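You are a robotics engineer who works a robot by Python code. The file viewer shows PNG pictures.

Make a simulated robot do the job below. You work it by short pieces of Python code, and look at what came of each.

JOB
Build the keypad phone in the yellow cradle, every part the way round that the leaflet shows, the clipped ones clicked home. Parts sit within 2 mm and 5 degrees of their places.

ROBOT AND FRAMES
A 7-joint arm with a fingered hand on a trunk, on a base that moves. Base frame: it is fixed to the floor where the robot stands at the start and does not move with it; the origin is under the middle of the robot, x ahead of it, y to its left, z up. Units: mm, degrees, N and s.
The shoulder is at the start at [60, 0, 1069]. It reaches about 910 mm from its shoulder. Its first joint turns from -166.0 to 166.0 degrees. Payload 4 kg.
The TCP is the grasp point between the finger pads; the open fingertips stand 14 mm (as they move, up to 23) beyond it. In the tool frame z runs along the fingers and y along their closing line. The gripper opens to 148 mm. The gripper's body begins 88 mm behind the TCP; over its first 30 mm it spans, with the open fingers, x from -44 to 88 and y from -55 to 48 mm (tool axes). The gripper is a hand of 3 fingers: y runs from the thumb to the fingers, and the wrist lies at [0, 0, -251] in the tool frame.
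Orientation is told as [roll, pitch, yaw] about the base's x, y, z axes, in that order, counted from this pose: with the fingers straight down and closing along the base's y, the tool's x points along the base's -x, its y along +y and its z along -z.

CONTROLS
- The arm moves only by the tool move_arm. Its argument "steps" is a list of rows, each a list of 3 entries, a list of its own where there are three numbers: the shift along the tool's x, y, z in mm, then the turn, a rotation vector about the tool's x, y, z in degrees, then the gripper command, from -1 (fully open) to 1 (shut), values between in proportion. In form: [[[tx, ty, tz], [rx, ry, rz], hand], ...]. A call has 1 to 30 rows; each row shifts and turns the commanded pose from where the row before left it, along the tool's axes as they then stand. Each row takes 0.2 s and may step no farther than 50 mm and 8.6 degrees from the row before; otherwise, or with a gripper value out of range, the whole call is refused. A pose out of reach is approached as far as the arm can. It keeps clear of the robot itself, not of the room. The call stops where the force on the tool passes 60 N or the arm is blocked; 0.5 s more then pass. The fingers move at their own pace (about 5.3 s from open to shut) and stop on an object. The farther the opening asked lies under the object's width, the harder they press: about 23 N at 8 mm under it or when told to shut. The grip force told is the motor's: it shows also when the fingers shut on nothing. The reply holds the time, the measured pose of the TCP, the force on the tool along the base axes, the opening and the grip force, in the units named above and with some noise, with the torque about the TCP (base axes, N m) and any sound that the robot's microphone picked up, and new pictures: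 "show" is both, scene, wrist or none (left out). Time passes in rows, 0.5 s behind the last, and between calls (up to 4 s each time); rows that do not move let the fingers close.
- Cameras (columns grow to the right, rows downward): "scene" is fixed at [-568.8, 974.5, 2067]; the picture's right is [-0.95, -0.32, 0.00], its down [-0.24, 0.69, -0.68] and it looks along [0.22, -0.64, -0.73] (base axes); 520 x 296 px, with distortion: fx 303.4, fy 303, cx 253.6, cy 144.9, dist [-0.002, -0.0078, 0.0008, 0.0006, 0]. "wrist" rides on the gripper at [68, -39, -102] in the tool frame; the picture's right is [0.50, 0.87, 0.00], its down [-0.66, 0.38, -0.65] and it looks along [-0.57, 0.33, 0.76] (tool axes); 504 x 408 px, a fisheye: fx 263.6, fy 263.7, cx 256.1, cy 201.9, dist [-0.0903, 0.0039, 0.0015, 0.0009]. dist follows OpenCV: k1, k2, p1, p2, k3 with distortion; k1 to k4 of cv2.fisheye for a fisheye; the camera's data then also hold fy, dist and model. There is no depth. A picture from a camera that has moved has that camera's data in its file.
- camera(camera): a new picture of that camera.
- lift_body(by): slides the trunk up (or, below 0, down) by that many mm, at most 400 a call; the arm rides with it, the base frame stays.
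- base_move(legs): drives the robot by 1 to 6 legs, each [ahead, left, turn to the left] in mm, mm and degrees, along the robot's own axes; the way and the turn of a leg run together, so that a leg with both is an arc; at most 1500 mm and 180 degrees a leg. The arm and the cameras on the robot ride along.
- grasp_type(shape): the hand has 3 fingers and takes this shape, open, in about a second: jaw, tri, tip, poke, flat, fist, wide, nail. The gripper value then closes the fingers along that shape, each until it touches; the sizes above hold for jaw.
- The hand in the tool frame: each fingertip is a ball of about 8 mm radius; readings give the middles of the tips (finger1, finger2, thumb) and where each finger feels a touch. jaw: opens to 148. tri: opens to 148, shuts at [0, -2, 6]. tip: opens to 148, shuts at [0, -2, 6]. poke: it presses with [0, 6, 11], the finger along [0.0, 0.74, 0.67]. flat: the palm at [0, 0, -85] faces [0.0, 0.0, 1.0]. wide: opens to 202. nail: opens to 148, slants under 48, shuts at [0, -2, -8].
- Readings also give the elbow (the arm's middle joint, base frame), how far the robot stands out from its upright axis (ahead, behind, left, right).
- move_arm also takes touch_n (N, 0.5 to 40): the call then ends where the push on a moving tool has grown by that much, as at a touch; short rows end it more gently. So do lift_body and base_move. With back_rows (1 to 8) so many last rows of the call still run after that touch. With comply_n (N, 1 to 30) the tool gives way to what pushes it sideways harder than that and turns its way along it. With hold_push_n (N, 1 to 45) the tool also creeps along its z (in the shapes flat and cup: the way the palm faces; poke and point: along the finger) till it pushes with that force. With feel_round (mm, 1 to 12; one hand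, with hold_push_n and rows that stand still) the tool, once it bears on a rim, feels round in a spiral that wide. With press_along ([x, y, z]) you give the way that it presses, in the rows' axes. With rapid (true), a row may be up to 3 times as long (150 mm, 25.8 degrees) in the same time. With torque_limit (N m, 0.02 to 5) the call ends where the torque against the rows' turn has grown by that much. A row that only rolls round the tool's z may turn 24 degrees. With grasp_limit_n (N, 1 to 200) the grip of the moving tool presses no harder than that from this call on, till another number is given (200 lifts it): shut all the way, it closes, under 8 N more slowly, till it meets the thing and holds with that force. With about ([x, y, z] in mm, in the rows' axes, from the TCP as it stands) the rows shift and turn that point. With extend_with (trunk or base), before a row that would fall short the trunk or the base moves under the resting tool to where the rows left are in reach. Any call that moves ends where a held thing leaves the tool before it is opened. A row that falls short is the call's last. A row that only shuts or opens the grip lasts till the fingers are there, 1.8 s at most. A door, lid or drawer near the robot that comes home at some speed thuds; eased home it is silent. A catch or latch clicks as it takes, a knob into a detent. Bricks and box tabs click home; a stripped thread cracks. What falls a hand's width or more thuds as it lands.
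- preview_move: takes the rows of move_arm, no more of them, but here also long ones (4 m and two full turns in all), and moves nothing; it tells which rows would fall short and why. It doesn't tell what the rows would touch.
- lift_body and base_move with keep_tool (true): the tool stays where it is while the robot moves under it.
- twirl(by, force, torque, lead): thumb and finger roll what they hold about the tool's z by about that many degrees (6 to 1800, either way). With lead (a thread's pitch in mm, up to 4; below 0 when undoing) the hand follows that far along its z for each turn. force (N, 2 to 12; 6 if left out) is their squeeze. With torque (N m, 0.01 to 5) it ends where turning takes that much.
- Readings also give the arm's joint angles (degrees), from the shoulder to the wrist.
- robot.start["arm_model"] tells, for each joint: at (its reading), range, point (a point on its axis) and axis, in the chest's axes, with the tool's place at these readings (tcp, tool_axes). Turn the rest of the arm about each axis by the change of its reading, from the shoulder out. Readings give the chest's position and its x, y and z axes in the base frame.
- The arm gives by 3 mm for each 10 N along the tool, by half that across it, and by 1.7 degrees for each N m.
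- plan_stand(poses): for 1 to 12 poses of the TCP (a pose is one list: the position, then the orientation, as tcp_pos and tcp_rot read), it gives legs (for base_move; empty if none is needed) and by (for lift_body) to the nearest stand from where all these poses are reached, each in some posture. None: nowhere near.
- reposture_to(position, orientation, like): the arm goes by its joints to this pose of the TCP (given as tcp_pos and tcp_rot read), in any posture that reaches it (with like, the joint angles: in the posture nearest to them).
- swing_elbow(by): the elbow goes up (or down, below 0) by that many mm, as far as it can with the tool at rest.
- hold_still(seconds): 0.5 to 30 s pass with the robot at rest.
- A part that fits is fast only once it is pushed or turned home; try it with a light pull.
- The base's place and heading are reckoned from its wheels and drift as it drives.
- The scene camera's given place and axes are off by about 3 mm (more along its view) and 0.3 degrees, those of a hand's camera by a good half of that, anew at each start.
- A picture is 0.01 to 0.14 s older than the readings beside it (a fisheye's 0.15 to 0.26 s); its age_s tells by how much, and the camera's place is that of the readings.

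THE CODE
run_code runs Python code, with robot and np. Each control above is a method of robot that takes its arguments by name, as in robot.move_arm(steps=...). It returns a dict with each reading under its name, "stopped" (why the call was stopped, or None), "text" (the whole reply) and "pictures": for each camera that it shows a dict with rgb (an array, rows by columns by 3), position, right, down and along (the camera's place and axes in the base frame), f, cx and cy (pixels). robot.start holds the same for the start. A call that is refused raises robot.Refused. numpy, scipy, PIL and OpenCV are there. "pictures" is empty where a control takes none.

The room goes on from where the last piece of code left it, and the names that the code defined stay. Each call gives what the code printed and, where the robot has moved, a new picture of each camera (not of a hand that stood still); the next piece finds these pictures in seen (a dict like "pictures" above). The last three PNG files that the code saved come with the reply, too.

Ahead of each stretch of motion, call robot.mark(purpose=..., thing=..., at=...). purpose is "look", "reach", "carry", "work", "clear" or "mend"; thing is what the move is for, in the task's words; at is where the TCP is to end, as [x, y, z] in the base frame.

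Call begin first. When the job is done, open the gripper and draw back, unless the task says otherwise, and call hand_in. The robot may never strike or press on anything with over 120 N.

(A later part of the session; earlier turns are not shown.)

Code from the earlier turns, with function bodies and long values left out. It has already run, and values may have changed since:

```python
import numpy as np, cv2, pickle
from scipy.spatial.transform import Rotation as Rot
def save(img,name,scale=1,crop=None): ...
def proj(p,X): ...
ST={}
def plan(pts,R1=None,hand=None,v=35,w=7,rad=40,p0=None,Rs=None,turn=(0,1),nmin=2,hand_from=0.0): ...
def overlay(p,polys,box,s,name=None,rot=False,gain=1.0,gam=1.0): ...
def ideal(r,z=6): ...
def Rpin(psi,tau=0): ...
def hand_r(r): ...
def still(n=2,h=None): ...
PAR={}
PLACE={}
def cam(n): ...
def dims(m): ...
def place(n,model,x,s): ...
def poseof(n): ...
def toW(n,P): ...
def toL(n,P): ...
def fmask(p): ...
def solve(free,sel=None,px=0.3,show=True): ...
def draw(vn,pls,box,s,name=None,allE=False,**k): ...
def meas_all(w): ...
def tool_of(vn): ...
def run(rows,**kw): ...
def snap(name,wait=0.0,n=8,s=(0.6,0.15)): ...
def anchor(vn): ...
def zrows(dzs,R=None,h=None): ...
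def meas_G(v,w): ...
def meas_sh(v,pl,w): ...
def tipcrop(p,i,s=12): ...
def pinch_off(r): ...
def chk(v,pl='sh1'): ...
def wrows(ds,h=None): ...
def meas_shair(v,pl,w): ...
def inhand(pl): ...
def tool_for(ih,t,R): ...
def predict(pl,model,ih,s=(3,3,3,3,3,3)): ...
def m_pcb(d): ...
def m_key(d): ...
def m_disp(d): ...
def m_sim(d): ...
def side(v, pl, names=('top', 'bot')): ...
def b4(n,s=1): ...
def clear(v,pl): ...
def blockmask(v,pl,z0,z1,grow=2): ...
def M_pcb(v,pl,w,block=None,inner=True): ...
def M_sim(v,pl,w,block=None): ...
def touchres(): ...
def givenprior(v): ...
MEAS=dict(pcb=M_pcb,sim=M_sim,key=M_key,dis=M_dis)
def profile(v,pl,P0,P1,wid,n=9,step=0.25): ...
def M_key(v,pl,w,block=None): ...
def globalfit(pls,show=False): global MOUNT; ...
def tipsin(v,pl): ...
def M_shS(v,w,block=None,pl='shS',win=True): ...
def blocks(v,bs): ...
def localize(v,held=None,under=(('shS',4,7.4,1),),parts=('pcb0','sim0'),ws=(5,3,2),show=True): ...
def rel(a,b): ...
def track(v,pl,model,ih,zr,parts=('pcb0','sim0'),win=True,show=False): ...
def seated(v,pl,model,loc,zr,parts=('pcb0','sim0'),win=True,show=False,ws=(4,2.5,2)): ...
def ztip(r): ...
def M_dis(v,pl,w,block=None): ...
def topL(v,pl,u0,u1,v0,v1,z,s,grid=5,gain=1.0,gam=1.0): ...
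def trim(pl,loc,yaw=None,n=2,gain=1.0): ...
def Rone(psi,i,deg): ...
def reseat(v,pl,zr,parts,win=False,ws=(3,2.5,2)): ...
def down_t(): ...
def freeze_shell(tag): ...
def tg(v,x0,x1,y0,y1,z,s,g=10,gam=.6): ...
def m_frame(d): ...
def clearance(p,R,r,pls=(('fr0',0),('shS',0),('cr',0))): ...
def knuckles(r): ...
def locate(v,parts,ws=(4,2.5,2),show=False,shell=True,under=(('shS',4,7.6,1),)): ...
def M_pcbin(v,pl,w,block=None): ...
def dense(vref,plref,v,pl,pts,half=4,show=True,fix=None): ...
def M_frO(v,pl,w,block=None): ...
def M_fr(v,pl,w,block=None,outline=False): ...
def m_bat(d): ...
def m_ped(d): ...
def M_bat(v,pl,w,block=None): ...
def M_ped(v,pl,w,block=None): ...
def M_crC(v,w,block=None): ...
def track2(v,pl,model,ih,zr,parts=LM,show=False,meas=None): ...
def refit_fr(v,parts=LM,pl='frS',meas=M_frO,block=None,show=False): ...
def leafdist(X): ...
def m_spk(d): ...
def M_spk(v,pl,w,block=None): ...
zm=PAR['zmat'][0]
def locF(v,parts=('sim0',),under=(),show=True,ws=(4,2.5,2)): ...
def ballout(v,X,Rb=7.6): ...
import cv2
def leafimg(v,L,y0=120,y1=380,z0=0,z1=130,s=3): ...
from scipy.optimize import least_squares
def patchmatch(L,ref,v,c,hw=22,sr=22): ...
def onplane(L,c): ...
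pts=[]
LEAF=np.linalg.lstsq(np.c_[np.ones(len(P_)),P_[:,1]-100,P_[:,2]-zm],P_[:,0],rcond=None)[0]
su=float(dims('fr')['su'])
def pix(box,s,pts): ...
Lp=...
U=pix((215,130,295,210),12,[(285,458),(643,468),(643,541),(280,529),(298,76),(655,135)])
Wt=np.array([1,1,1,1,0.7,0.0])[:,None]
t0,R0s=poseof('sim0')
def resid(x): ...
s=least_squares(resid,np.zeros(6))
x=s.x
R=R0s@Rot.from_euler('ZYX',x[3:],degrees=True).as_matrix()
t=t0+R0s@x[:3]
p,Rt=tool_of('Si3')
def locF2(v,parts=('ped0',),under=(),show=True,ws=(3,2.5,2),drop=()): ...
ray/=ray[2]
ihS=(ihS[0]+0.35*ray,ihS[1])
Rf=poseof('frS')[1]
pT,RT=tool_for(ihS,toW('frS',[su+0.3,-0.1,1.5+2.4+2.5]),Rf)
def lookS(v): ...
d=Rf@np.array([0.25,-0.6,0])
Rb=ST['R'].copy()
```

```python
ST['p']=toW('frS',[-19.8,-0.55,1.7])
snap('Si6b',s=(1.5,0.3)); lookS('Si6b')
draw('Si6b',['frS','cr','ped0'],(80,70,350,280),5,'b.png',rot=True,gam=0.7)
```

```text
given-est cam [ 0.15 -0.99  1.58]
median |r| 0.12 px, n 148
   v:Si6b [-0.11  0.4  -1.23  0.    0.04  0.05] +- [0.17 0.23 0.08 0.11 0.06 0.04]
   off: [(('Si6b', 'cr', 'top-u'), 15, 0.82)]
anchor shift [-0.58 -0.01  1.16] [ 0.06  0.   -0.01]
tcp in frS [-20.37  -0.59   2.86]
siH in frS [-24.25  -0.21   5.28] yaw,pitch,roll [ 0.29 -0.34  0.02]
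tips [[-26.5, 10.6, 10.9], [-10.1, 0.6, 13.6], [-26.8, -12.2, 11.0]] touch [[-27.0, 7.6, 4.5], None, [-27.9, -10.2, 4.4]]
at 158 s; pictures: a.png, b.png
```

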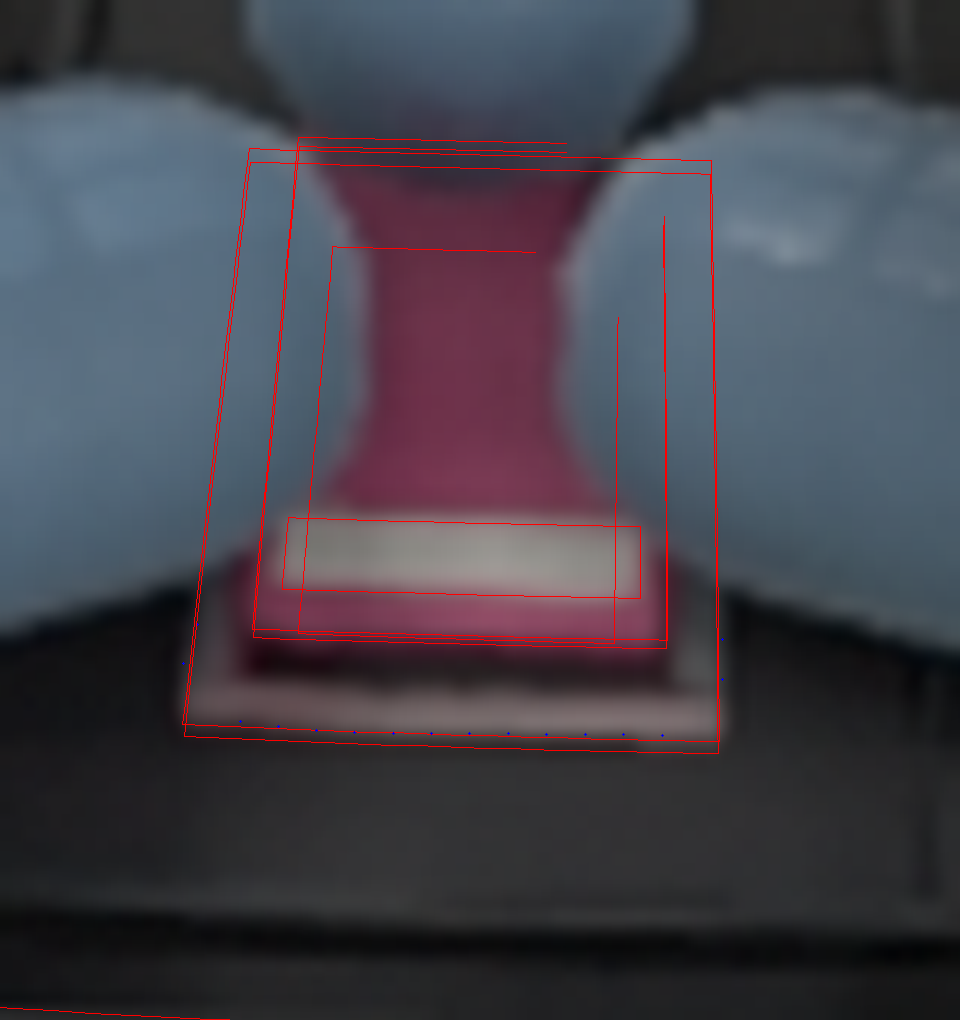

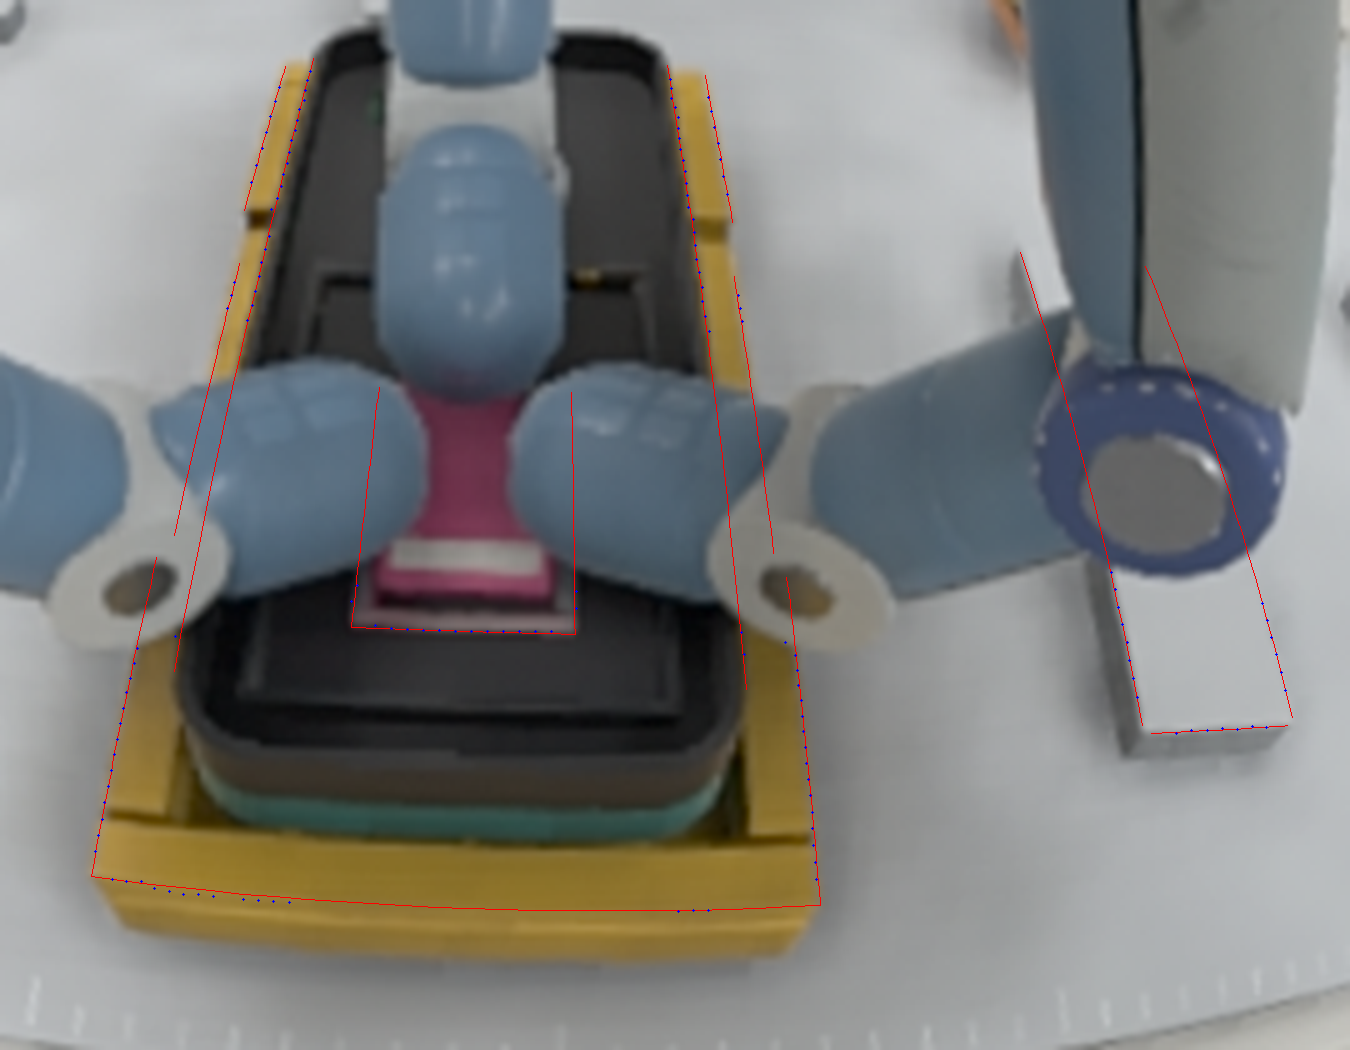

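```python
d=Rf@np.array([1.0,0.15,0.1])
run(wrows([d/2,d/2])+still(2))
snap('Si7'); lookS('Si7')
```

```text
stopped=None; time_s=158.8; tcp_pos=[457.2, 234.9, 825.1]; tcp_rot=[1.7, -2.6, -31.2]; wrist_force=[-0.7, -0.5, 2.0]; mean force=[-0.33, -0.08, 0.79]; wrist_torque=[-0.04, 0.03, -0.04]; width=11.5; grip_force=3.1; shape=nail; fingertips=[[10.3, 7.3, -8.3], [-9.0, 6.2, -10.1], [-0.2, -13.0, -8.6]]; touch=[[9.7, 3.7, -2.4], None, [1.5, -11.9, -1.7]]; joint angles=[-32.7, 37.2, -41.8, 122.3, 46.8, 33.9, -101.8]; joints allow a turn about the tool's z of=[290.0, -170.0]
est [457.58 236.65 825.62] [  1.85  -2.78 -31.34] reading-est [-0.38 -1.75 -0.52]
given-est cam [ 1.51 -1.99  0.12]
median |r| 0.16 px, n 164
   v:Si7 [-0.16  0.53  0.63 -0.03  0.   -0.02] +- [0.14 0.18 0.08 0.09 0.05 0.04]
   off: []
anchor shift [ 0.87 -0.18 -0.04] [-0.02 -0.03  0.02]
tcp in frS [-18.5   -0.57   2.92]
siH in frS [-22.38  -0.19   5.34] yaw,pitch,roll [ 0.31 -0.37  0.01]
tips [[-24.7, 10.7, 10.9], [-8.3, 0.7, 13.6], [-24.9, -12.2, 11.1]] touch [[-25.5, 7.2, 5.0], None, [-25.5, -10.4, 4.2]]
at 159 s; pictures: scene, wrist, a.png
```

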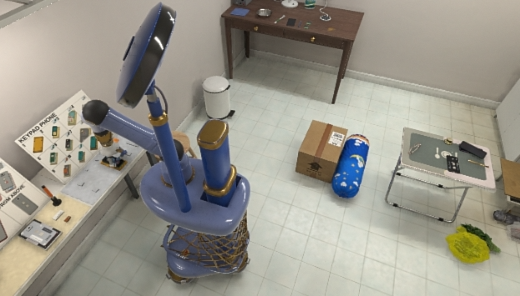

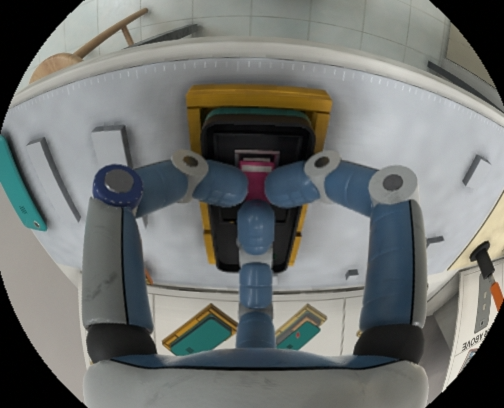

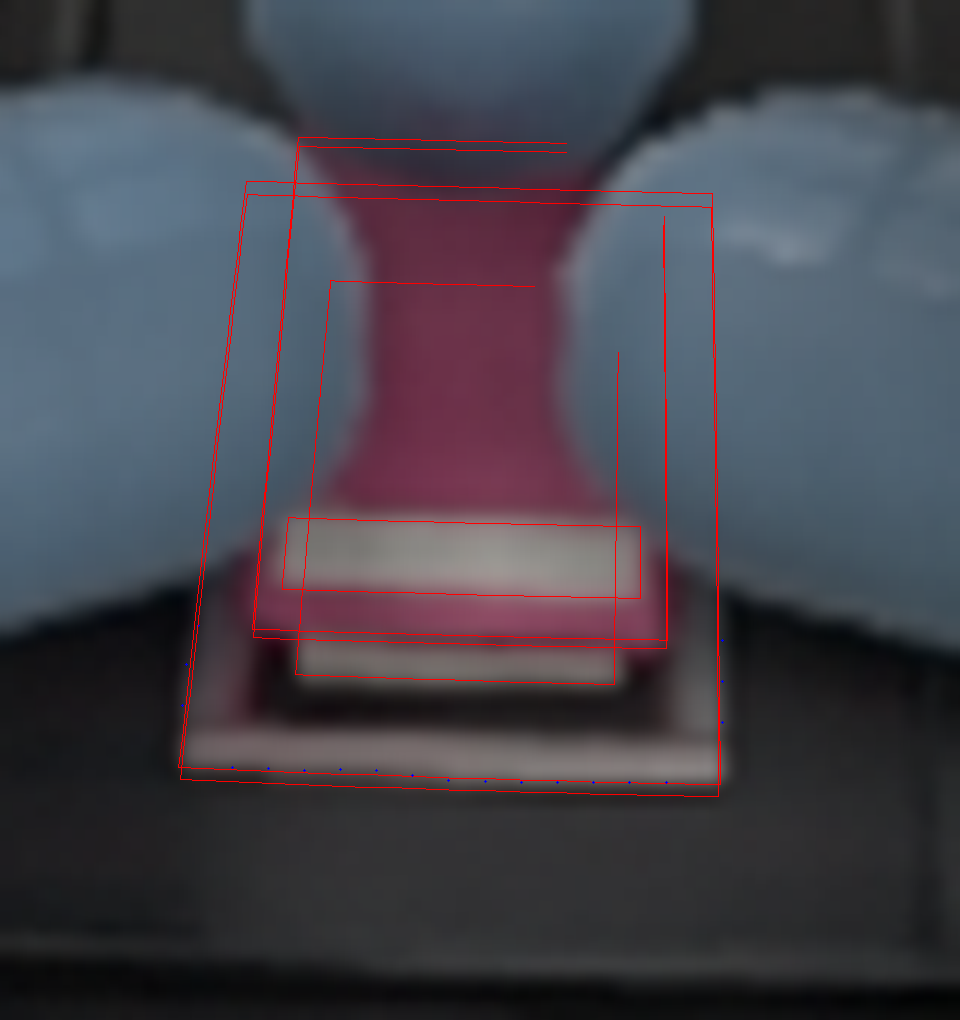

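```python
robot.mark(purpose='clear',thing='SIM card',at=(ST['p']+[0,0,1]).round(1).tolist())
h=hand_r(17.5)
run(zrows([0.4,0.4],h=h)+still(3,h))
t=toW('frS',[su,0,1.46]); place('siS','sim',np.r_[t-[0,0,zm],PAR['p:frS'][3],0,0],(1,1,1,3,3,3))
snap('Si8'); locF2('Si8',under=(('siS',-0.8,0,0.5),),drop=(('cr','top-u'),)); tipsin('Si8','frS')
draw('Si8',['frS','siS'],(215,130,295,215),12,'a.png',rot=True,gam=0.7,allE=True)
overlay(cam('Si8'),[],(215,130,295,215),12,'b.png',rot=True,gam=0.7)
```

```text
stopped=None; time_s=160.7; tcp_pos=[458.0, 234.1, 827.3]; tcp_rot=[1.7, -2.6, -31.2]; wrist_force=[0.5, 0.8, 3.4]; mean force=[0.18, 0.32, 2.54]; wrist_torque=[-0.01, 0.06, 0.01]; width=19.9; grip_force=0.0; shape=nail; fingertips=[[16.0, 9.1, -8.3], [-15.0, 10.0, -8.1], [-0.3, -18.5, -8.4]]; touch=[[22.2, 13.7, -1.9], None, [-0.9, -25.4, -1.3]]; joint angles=[-32.9, 37.1, -42.1, 122.2, 46.4, 34.2, -101.4]; joints allow a turn about the tool's z of=[290.0, -170.0]
est [458.45 236.47 826.38] [  1.85  -2.81 -31.33] reading-est [-0.45 -2.37  0.92]
given-est cam [-0.21 -0.31  0.1 ]
Traceback (most recent call last):
  File "code111", line 5, in <module>
    snap('Si8'); locF2('Si8',under=(('siS',-0.8,0,0.5),),drop=(('cr','top-u'),)); tipsin('Si8','frS')
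                 ~~~~~^^^^^^^^^^^^^^^^^^^^^^^^^^^^^^^^^^^^^^^^^^^^^^^^^^^^^^^^^^
  File "code106", line 17, in locF2
    b0=blocks(v,list(under)+[('shS',4,15.1,1)]); b1=blocks(v,list(under)) if under else None
  File "code45", line 14, in blocks
    for b in bs: blk|=blockmask(v,*b)
                      ~~~~~~~~~^^^^^^
  File "code38", line 40, in blockmask
    return cv2.dilate(m,np.ones((2*grow+1,)*2,np.uint8))
                        ~~~~~~~^^^^^^^^^^^^^^^^^^^^^^^^
TypeError: 'float' object cannot be interpreted as an integer
at 161 s; pictures: scene, wrist
```

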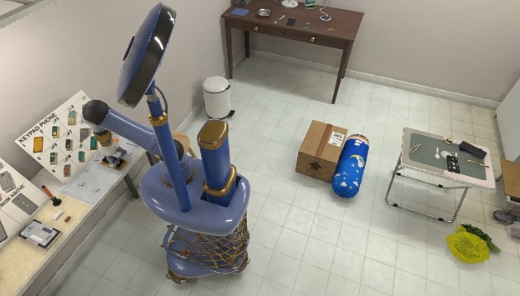

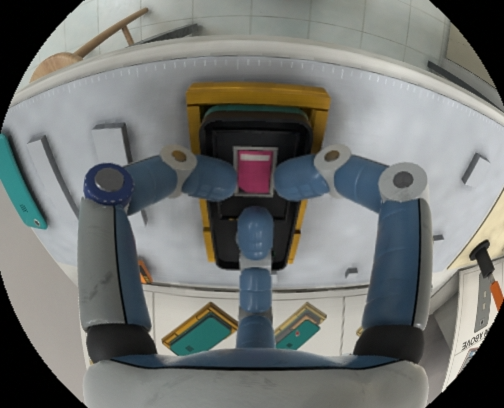

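```python
ST['p']=ST['p']+[0,0,1.0]
snap('Si8',s=(1.5,0.3)); locF2('Si8',under=(('siS',-0.8,0,1),),drop=(('cr','top-u'),),ws=(4,3,2)); tipsin('Si8','frS')
draw('Si8',['frS','siS'],(215,130,295,215),12,'a.png',rot=True,gam=0.7,allE=True)
overlay(cam('Si8'),[],(215,130,295,215),12,'b.png',rot=True,gam=0.7)
save(np.hstack([topL('Si8','frS',-45,-3,-18,18,1.46,18,gam=0.7),topL('Sp4','frS',-45,-3,-18,18,1.46,18,gam=0.7)]),'c.png')
```

```text
given-est cam [-0.21 -0.31 -0.9 ]
median |r| 0.24 px, n 178
   v:Si8 [ 1.13  0.43  0.7   0.05 -0.25 -0.15] +- [0.2  0.24 0.09 0.11 0.07 0.05]
   off: [(('Si8', 'cr', 'woNR'), 18, -0.59), (('Si8', 'cr', 'top-u'), 12, 1.26), (('Si8', 'frS', 'so+v'), 3, 0.77), (('Si8', 'frS', 'so-v'), 4, 0.69)]
anchor shift [ 0.73  0.55 -0.27] [-0.28  0.06 -0.07]
tcp in frS [-17.81   0.03   4.45]
tips [[-28.1, 15.6, 12.2], [-0.4, 1.8, 13.6], [-26.7, -16.5, 12.3]] touch [[-31.1, 22.5, 5.6], None, [-29.0, -22.8, 5.1]]
at 161 s; pictures: a.png, b.png, c.png
```

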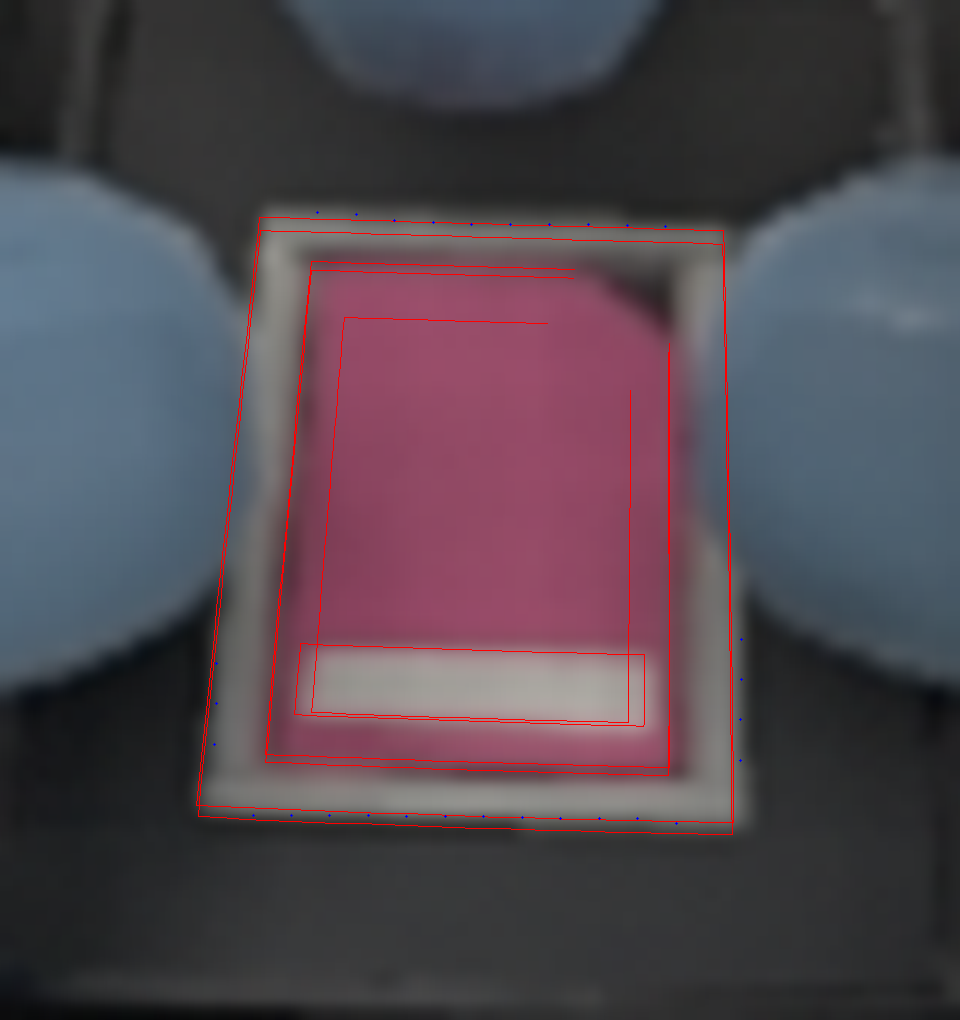

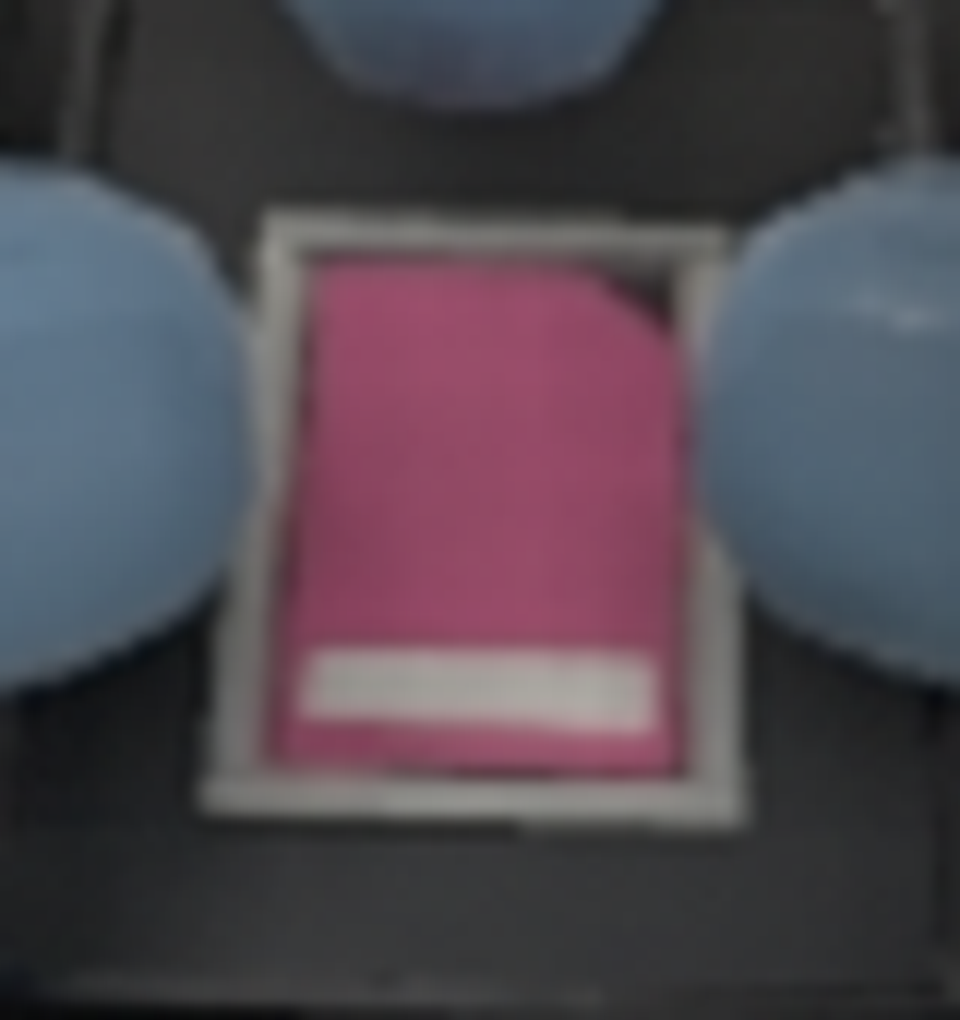

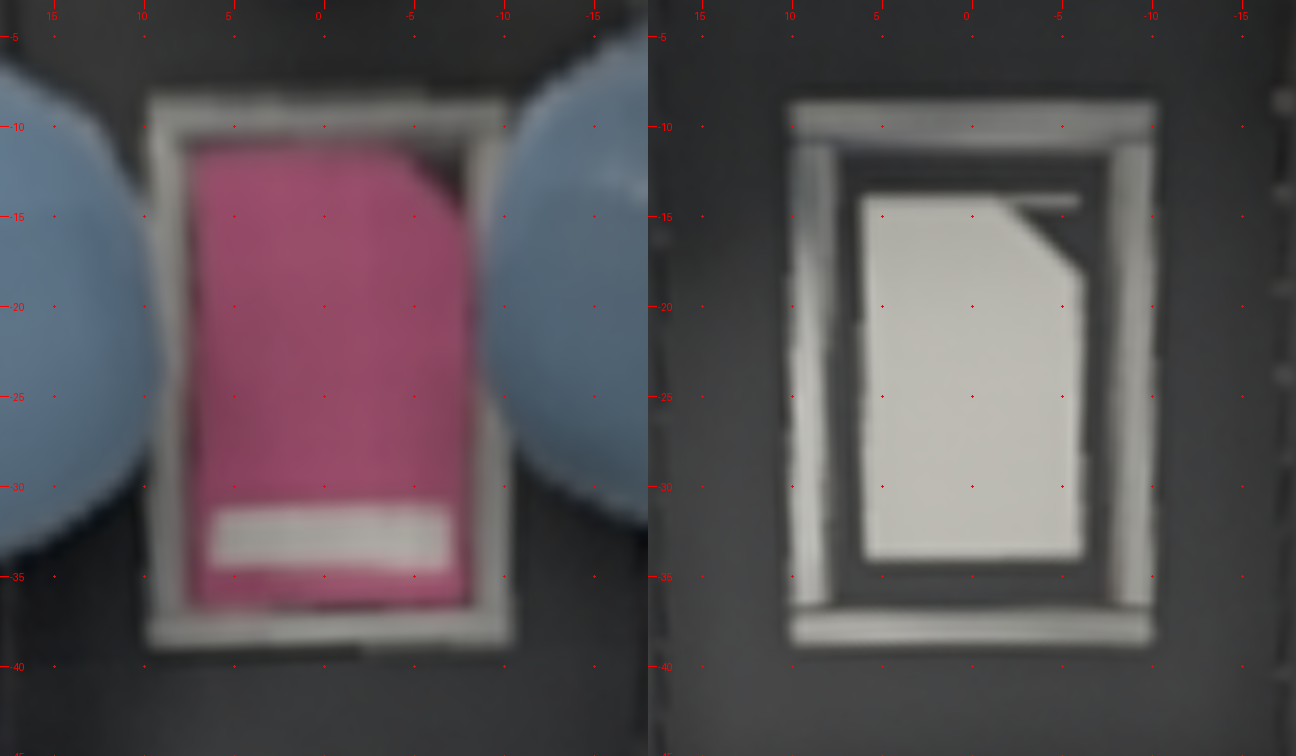

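```python
robot.mark(purpose='work',thing='SIM card',at=toW('frS',[su+1,0,2.0]).round(1).tolist())
hh=hand_r(9.0); Rb=Rpin(-1.4,0.5)
rows=plan([toW('frS',[su+1,0,4.6])],Rb,v=2.0,nmin=4)
for q in rows: q[2]=hh
run(rows,grasp_limit_n=5)
pb=ST['p'].copy()
r=run(zrows([-0.8,-0.7]+[-0.5]*9,h=hh),touch_n=5.5)
ST['R']=Rb; ST['p']=toW('frS',[su+1,0,2.0])
snap('Si9',s=(1.5,0.3)); locF2('Si9',under=(('siS',-0.8,0,1),),drop=(('cr','top-u'),),ws=(4,3,2)); tipsin('Si9','frS')
draw('Si9',['frS','siS','cr'],(170,70,345,280),5,'a.png',rot=True,gam=0.7,allE=True)
```

```text
stopped=None; time_s=162.0; tcp_pos=[451.9, 235.5, 825.9]; tcp_rot=[0.1, -0.3, -31.4]; wrist_force=[-0.3, 0.5, -0.1]; wrist_torque=[0.01, -0.01, -0.01]; width=0.0; grip_force=2.7; shape=nail; fingertips=[[7.1, 2.8, -7.1], [-5.9, 4.3, -6.9], [0.3, -7.9, -7.7]]; joint angles=[-33.5, 38.3, -43.0, 120.9, 44.3, 37.5, -99.1]; joints allow a turn about the tool's z of=[290.0, -170.0]
est [454.25 237.29 827.26] [  0.25  -0.43 -31.4 ] reading-est [-2.35 -1.79 -1.36]
(pose from readings)
stopped=stopped in row 8: the force on the tool changed by as much as was asked; the commanded pose now lies on the row's line, as far along as the tool got; time_s=164.1; tcp_pos=[451.6, 236.5, 823.7]; tcp_rot=[0.2, -0.2, -31.3]; wrist_force=[0.2, 0.1, 2.6]; wrist_torque=[0.02, 0.01, 0.02]; width=0.0; grip_force=3.1; shape=nail; fingertips=[[6.1, 3.7, -6.7], [-5.9, 4.3, -6.9], [0.4, -7.1, -6.9]]; joint angles=[-33.2, 38.4, -42.7, 120.8, 44.4, 37.4, -99.2]; joints allow a turn about the tool's z of=[290.0, -170.0]; stopped in row 8=the force on the tool changed by as much as was asked; the commanded pose now lies on the row's line, as far along as the tool got
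est [453.95 238.29 825.06] [  0.35  -0.33 -31.3 ] reading-est [-2.35 -1.79 -1.36]
given-est cam [-1.26 -1.13 -0.47]
median |r| 0.22 px, n 146
   v:Si9 [ 0.04 -0.39 -0.85  0.13  0.21  0.07] +- [0.2  0.2  0.09 0.09 0.07 0.05]
   off: [(('Si9', 'frS', 'top+v'), 21, 0.38), (('Si9', 'frS', 'top-v'), 23, 0.36)]
anchor shift [-1.07  0.54  0.2 ] [0.21 0.13 0.08]
tcp in frS [-23.84   0.47   2.2 ]
tips [[-27.5, 6.6, 8.9], [-16.7, 1.5, 9.2], [-27.6, -5.6, 9.1]] touch []
at 164 s; pictures: scene, wrist, a.png
```

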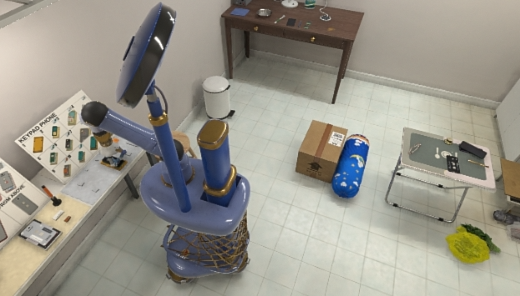

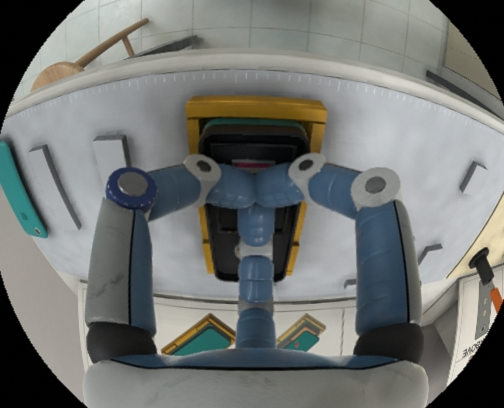

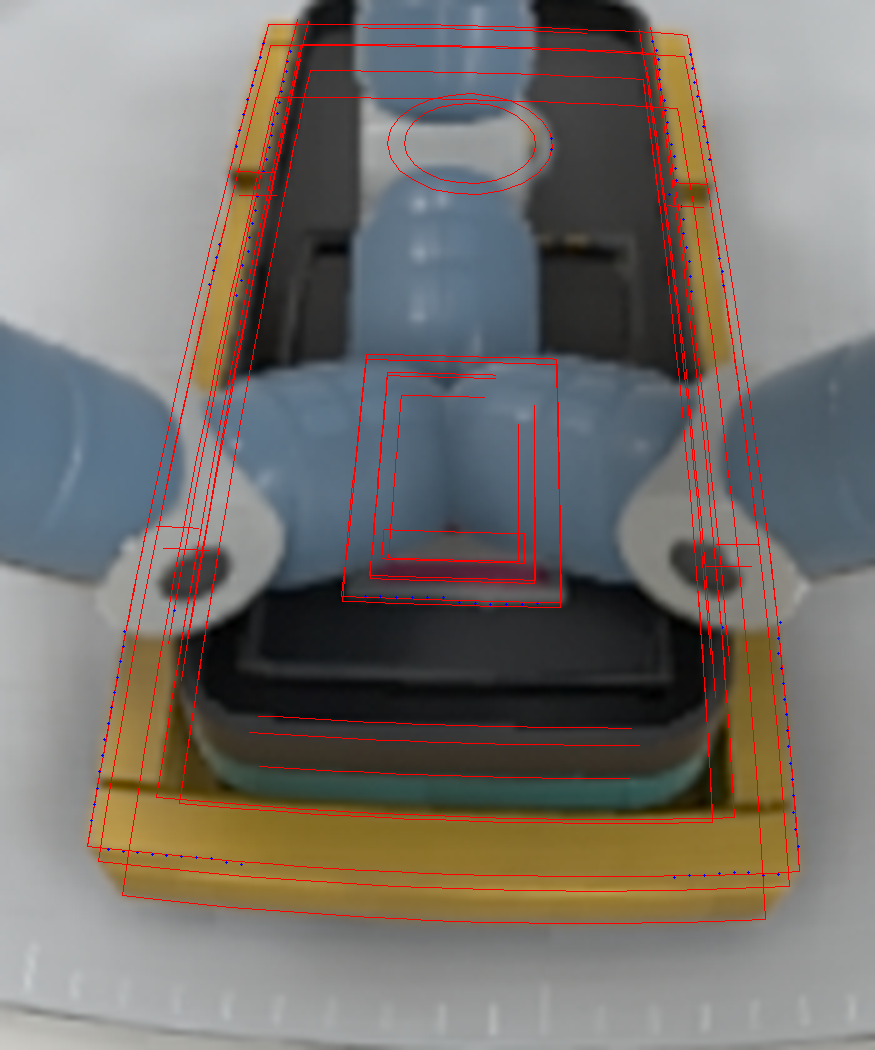

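```python
ims=[topL(v,'frS',-58,16,-26,26,3.2,10,gam=0.55,gain=1.3) for v in ['Sp4','F9','Si4']]
save(np.hstack(ims),'a.png')
ims=[topL(v,'bat0',-35,35,-26,26,0,9) for v in ['Si1','S1','F1']]
save(np.hstack(ims),'b.png')
save(np.hstack([leafimg(v,LEAF,y0=320,y1=430,z0=5,z1=90,s=7) for v in ('D2','K2')]),'c.png')
```

```text
at 164 s; pictures: a.png, b.png, c.png
```

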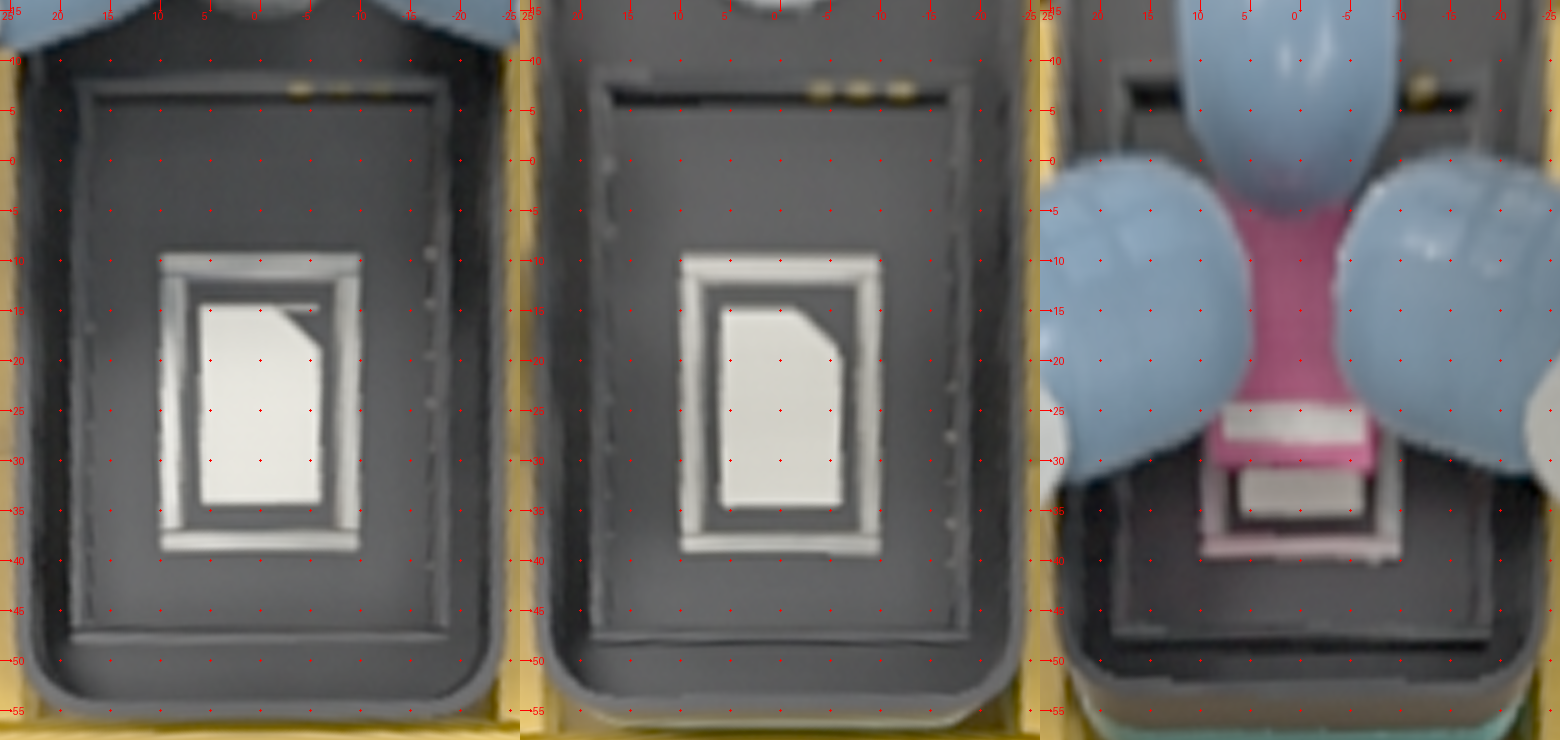

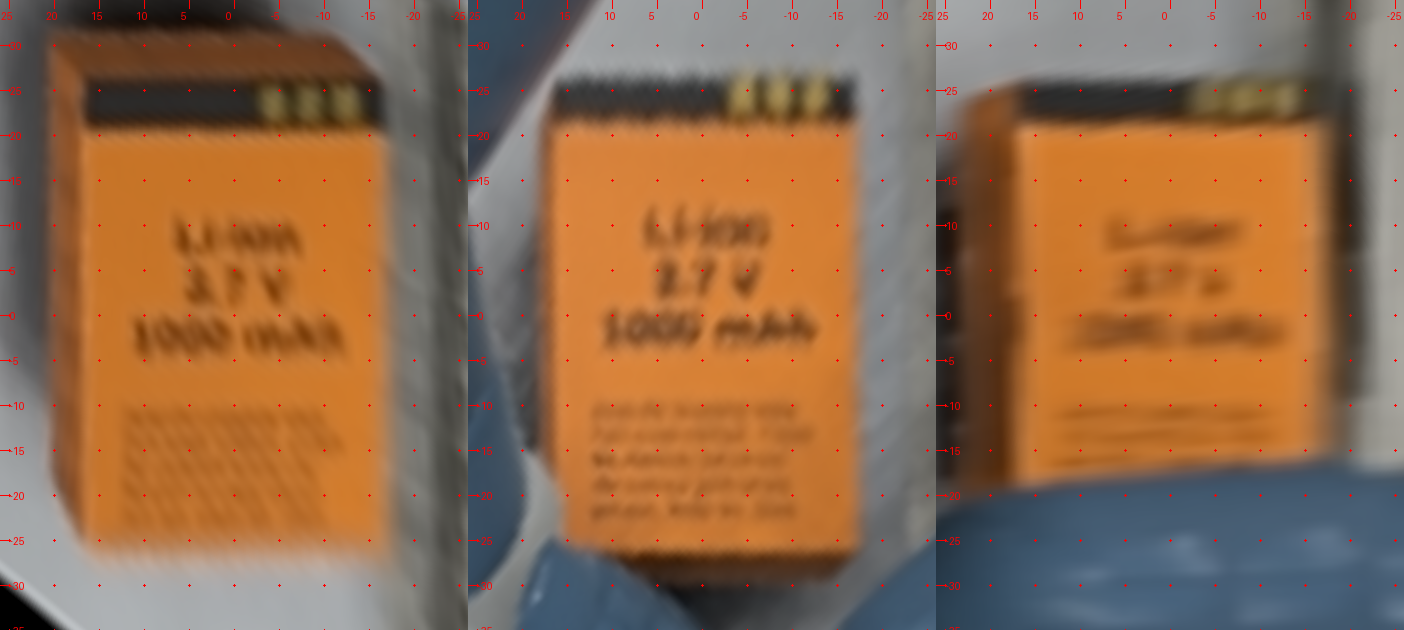

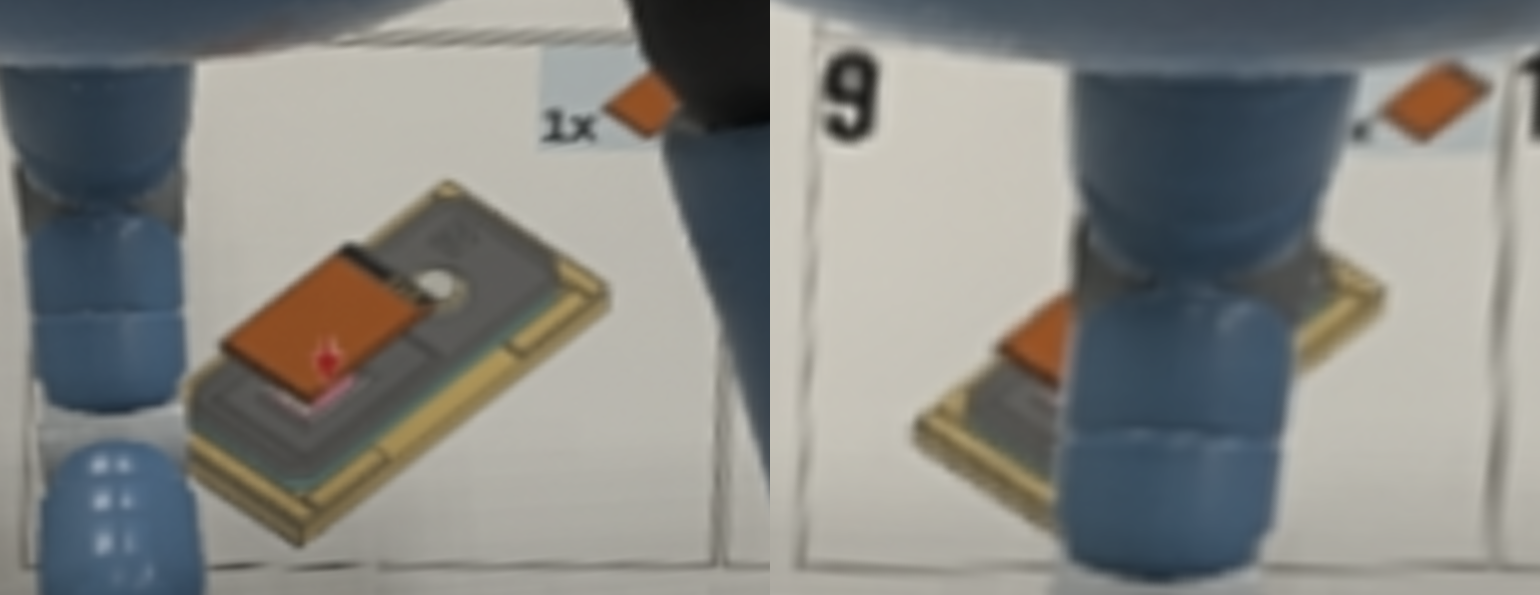

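```python
vs=['F1','P1','S1','S2','Si1','F2']
ims=[leafimg(v,LEAF,y0=0,y1=200,z0=-5,z1=100,s=4) for v in vs]
save(np.vstack([np.hstack(ims[i:i+2]) for i in range(0,6,2)]),'a.png')
```

```text
at 164 s; pictures: a.png
```

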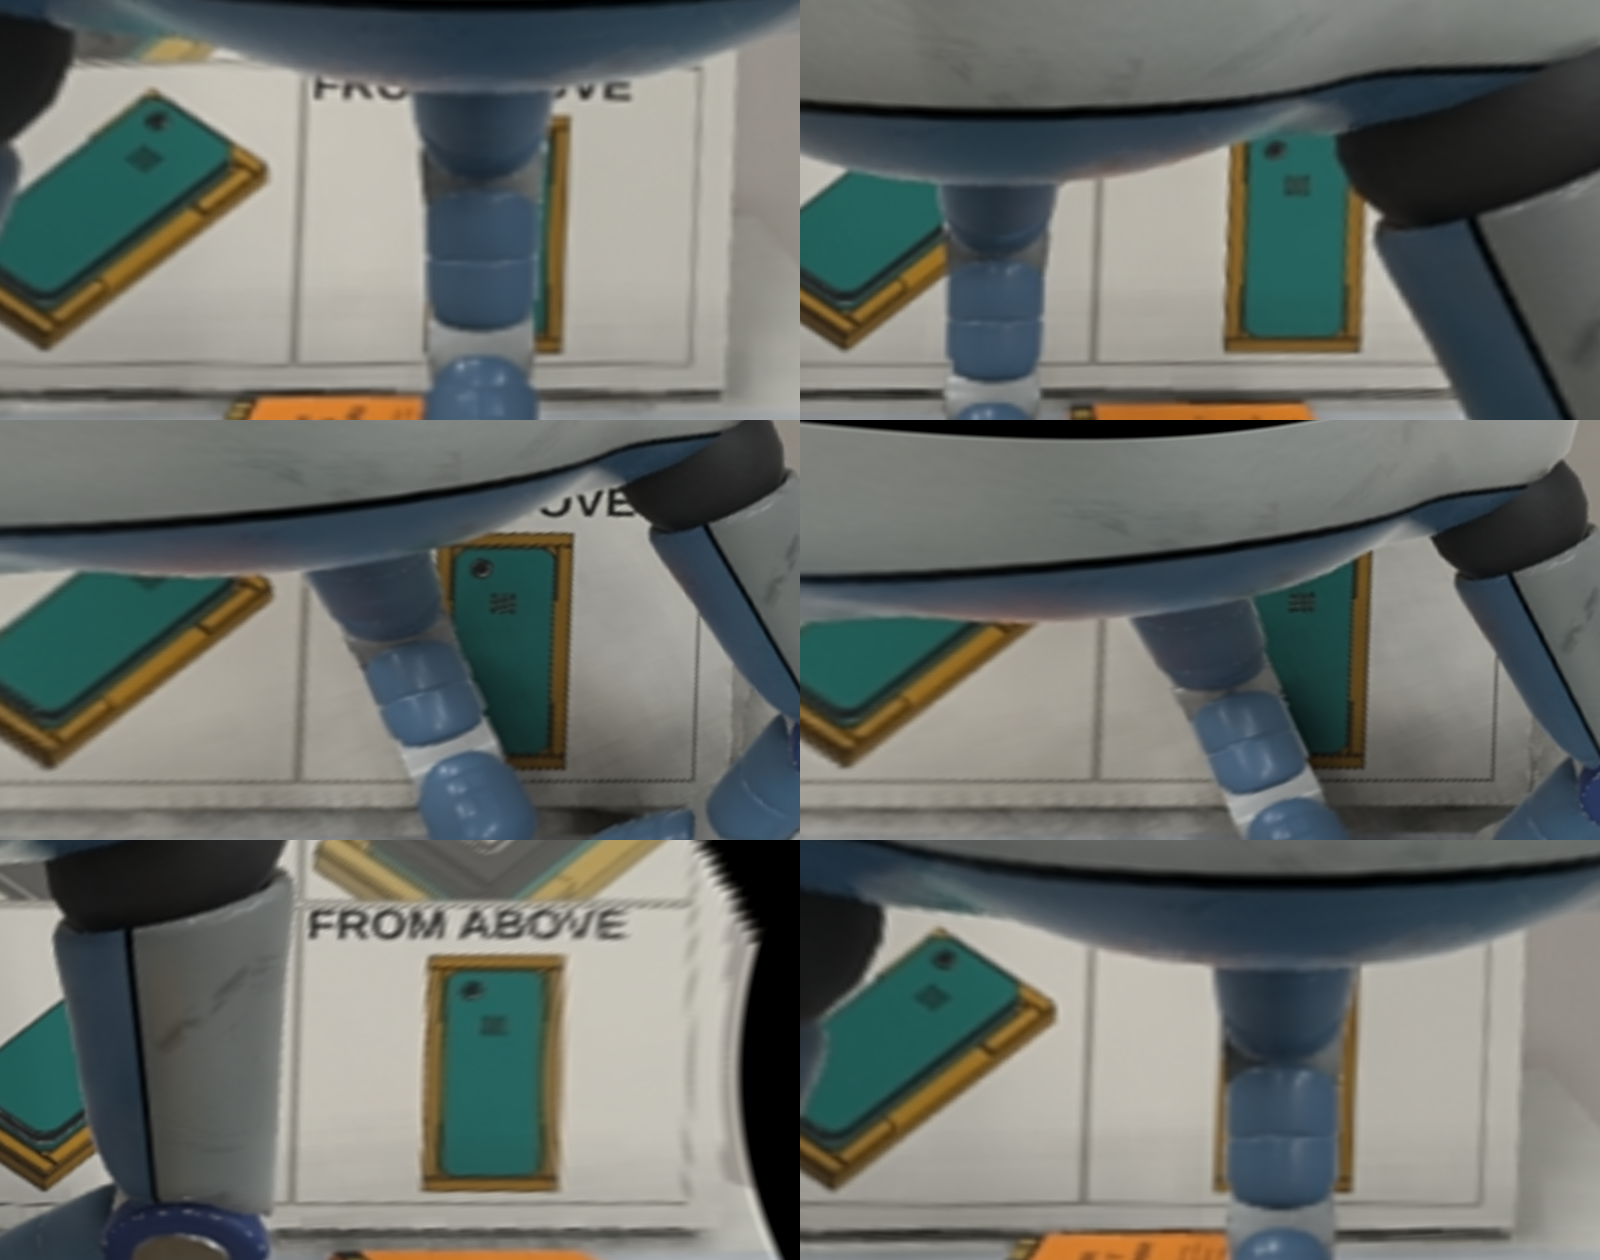

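```python
def li(v): return cv2.cvtColor(leafimg(v,LEAF,y0=0,y1=200,z0=-5,z1=100,s=4),cv2.COLOR_RGB2GRAY).astype(np.float32)
def onp(c): Y=200-c[0]/4; Z=100-c[1]/4; return np.array([LEAF[0]+LEAF[1]*(Y-100)+LEAF[2]*Z,Y,Z+zm])
IM={v:li(v) for v in ['Si1','Si2','P1','P2','S1','S2','F1','F2']}
pts2=[]
for c in [(493,186),(474,150),(550,340),(435,340),(295,362)]:
    rays=[(cam('Si1')['position'],onp(c))]; used=[]; hw=16; sr=16; x,y=c
    for v in IM:
        if v=='Si1': continue
        m=cv2.matchTemplate(IM[v][y-hw-sr:y+hw+sr,x-hw-sr:x+hw+sr],IM['Si1'][y-hw:y+hw,x-hw:x+hw],cv2.TM_CCOEFF_NORMED); _,mx,_,loc=cv2.minMaxLoc(m)
        if mx>0.8: rays.append((cam(v)['position'],onp(np.array(c)+np.array(loc)-sr))); used.append(v)
    A_=np.zeros((3,3)); b_=np.zeros(3)
    for o,q in rays:
        dd=(q-o)/np.linalg.norm(q-o); M=np.eye(3)-np.outer(dd,dd); A_+=M; b_+=M@o
    X=np.linalg.solve(A_,b_); print(c,(X-[0,0,zm]).round(1),'behind',round(-leafdist(X),1),used); pts2.append(X)
P_=np.array(pts+pts2); LEAF=np.linalg.lstsq(np.c_[np.ones(len(P_)),P_[:,1]-100,P_[:,2]-zm],P_[:,0],rcond=None)[0]; print(LEAF,np.round([leafdist(q) for q in P_],1))
Rbt=Rpin(56.3,0)
pbt=toW('bat0',[0,-(17+6.6+0.5-15.1),5.6-7.6])
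for r in (33,30.2):
    print(r,'tips',toL('bat0',pbt+ideal(r,ztip(r))@Rbt.T).round(1).tolist(),'kn',[round(leafdist(pbt+Rbt@k)-9.6,1) for k in knuckles(r)],'mid',[round(leafdist(pbt+Rbt@k)-11,1) for k in ideal(65,-47)])
rows=plan([ST['p']+[0,0,20],pbt+[-10,6,36],pbt+[0,0,9]],Rbt,hand=hand_r(33),v=22,rad=18,hand_from=0.1,turn=(0.1,0.9))
p=ST['p'].copy(); R=ST['R'].copy()
for t,w,h in rows:
    p=p+R@np.array(t); R=R@Rot.from_rotvec(w,degrees=True).as_matrix()
    print(toL('frS',p).round(1),round(h,2),'leaf',round(min(leafdist(p+R@k) for k in knuckles(33))-9.6,1),round(min(leafdist(p+R@k) for k in ideal(65,-47))-11,1))
print(robot.preview_move(steps=rows)['text'])
```

```text
(493, 186) [633.4  75.4  53.2] behind 1.4 ['Si2', 'P1', 'P2', 'S1']
(474, 150) [638.8  80.   62.3] behind 1.3 ['Si2', 'P1', 'S1']
(550, 340) [610.2  61.6  14.4] behind 1.1 ['Si2', 'P1', 'P2', 'S1', 'S2', 'F1', 'F2']
(435, 340) [611.1  91.1  14.9] behind 0.0 ['Si2', 'P1', 'P2']
(295, 362) [610.7 126.2   9.4] behind 0.5 ['Si2', 'P1', 'P2', 'S1', 'S2', 'F1', 'F2']
[603.83005961   0.05923843   0.56938335] [ 0.1  0.7  0.4  0.7  0.2 -0.3 -0.3  0.  -0.6  0.   0.1 -0.7 -0.6 -0.4  0.6 -0. ]
33 tips [[0.0, 24.0, 3.7], [28.6, -25.5, 3.7], [-28.6, -25.5, 3.7]] kn [np.float64(74.1), np.float64(5.3), np.float64(5.8)] mid [np.float64(98.3), np.float64(13.3), np.float64(13.8)]
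30.2 tips [[0.0, 21.2, 5.6], [26.1, -24.1, 5.6], [-26.2, -24.1, 5.6]] kn [np.float64(72.6), np.float64(6.1), np.float64(6.5)] mid [np.float64(98.3), np.float64(13.3), np.float64(13.8)]
[-23.8   0.5   6.1] 0.97 leaf 103.2 106.0
[-22.6  -0.7  17.4] 0.97 leaf 107.7 110.5
[ -9.5 -13.3  22.9] 0.32 leaf 99.3 102.2
[  4.6 -26.8  23.5] 0.32 leaf 88.4 91.4
[ 18.7 -40.3  24.1] 0.32 leaf 78.0 81.5
[ 32.8 -53.9  24.8] 0.32 leaf 68.3 72.2
[ 46.9 -67.4  25.4] 0.32 leaf 59.1 63.7
[ 60.9 -80.9  26.1] 0.32 leaf 50.5 55.8
[ 75.  -94.4  26.7] 0.32 leaf 42.3 48.5
[  89.2 -107.8   26.5] 0.32 leaf 34.1 41.3
[ 100.8 -117.    15. ] 0.32 leaf 21.7 29.6
[ 105.  -119.2    4.3] 0.32 leaf 12.7 20.7
[ 106.3 -119.9    0.7] 0.32 leaf 9.8 17.7
every row is in reach
fingertips at the last pose, as now bent (base frame): [[567.0, 107.0, 828.0], [577.0, 113.0, 828.0], [577.0, 101.0, 828.0]]
at 164 s; pictures: scene, wrist
```

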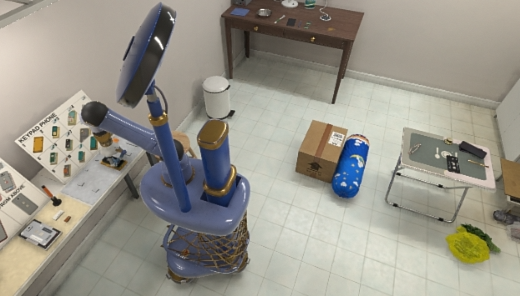

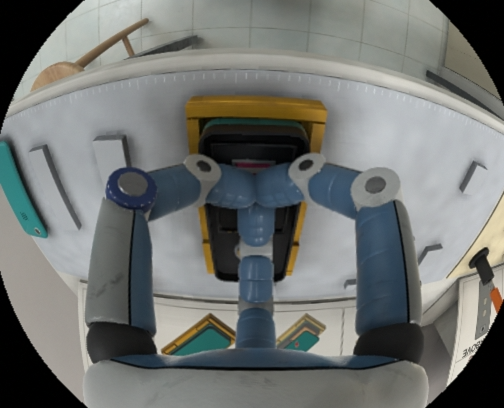

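```python
robot.mark(purpose='reach',thing='battery',at=pbt.round(1).tolist())
run(rows+still(2,rows[-1][2]))
snap('B1',s=(1.5,0.3))
draw('B1',['frS','cr','bat0','ped0','siS'],(0,0,504,300),3,'b.png',rot=True,gam=0.8,allE=True)
```

```text
stopped=None; time_s=167.1; tcp_pos=[573.3, 107.8, 821.1]; tcp_rot=[-0.1, 0.2, 26.0]; wrist_force=[0.4, -0.1, -0.1]; mean force=[-0.07, -0.19, 0.31]; wrist_torque=[0.01, -0.01, 0.0]; width=50.2; grip_force=0.0; shape=nail; fingertips=[[27.4, 16.9, -7.6], [-28.0, 16.9, -7.3], [0.5, -32.1, -6.9]]; joint angles=[-3.9, 51.6, -29.7, 85.9, 29.9, 50.8, -151.8]; joints allow a turn about the tool's z of=[340.0, -80.0]
est [575.91 109.84 823.35] [ 0.   0.  26.3] reading-est [-2.61 -2.04 -2.25]
given-est cam [-2.15 -0.72 -1.55]
at 167 s; pictures: scene, wrist, b.png
```

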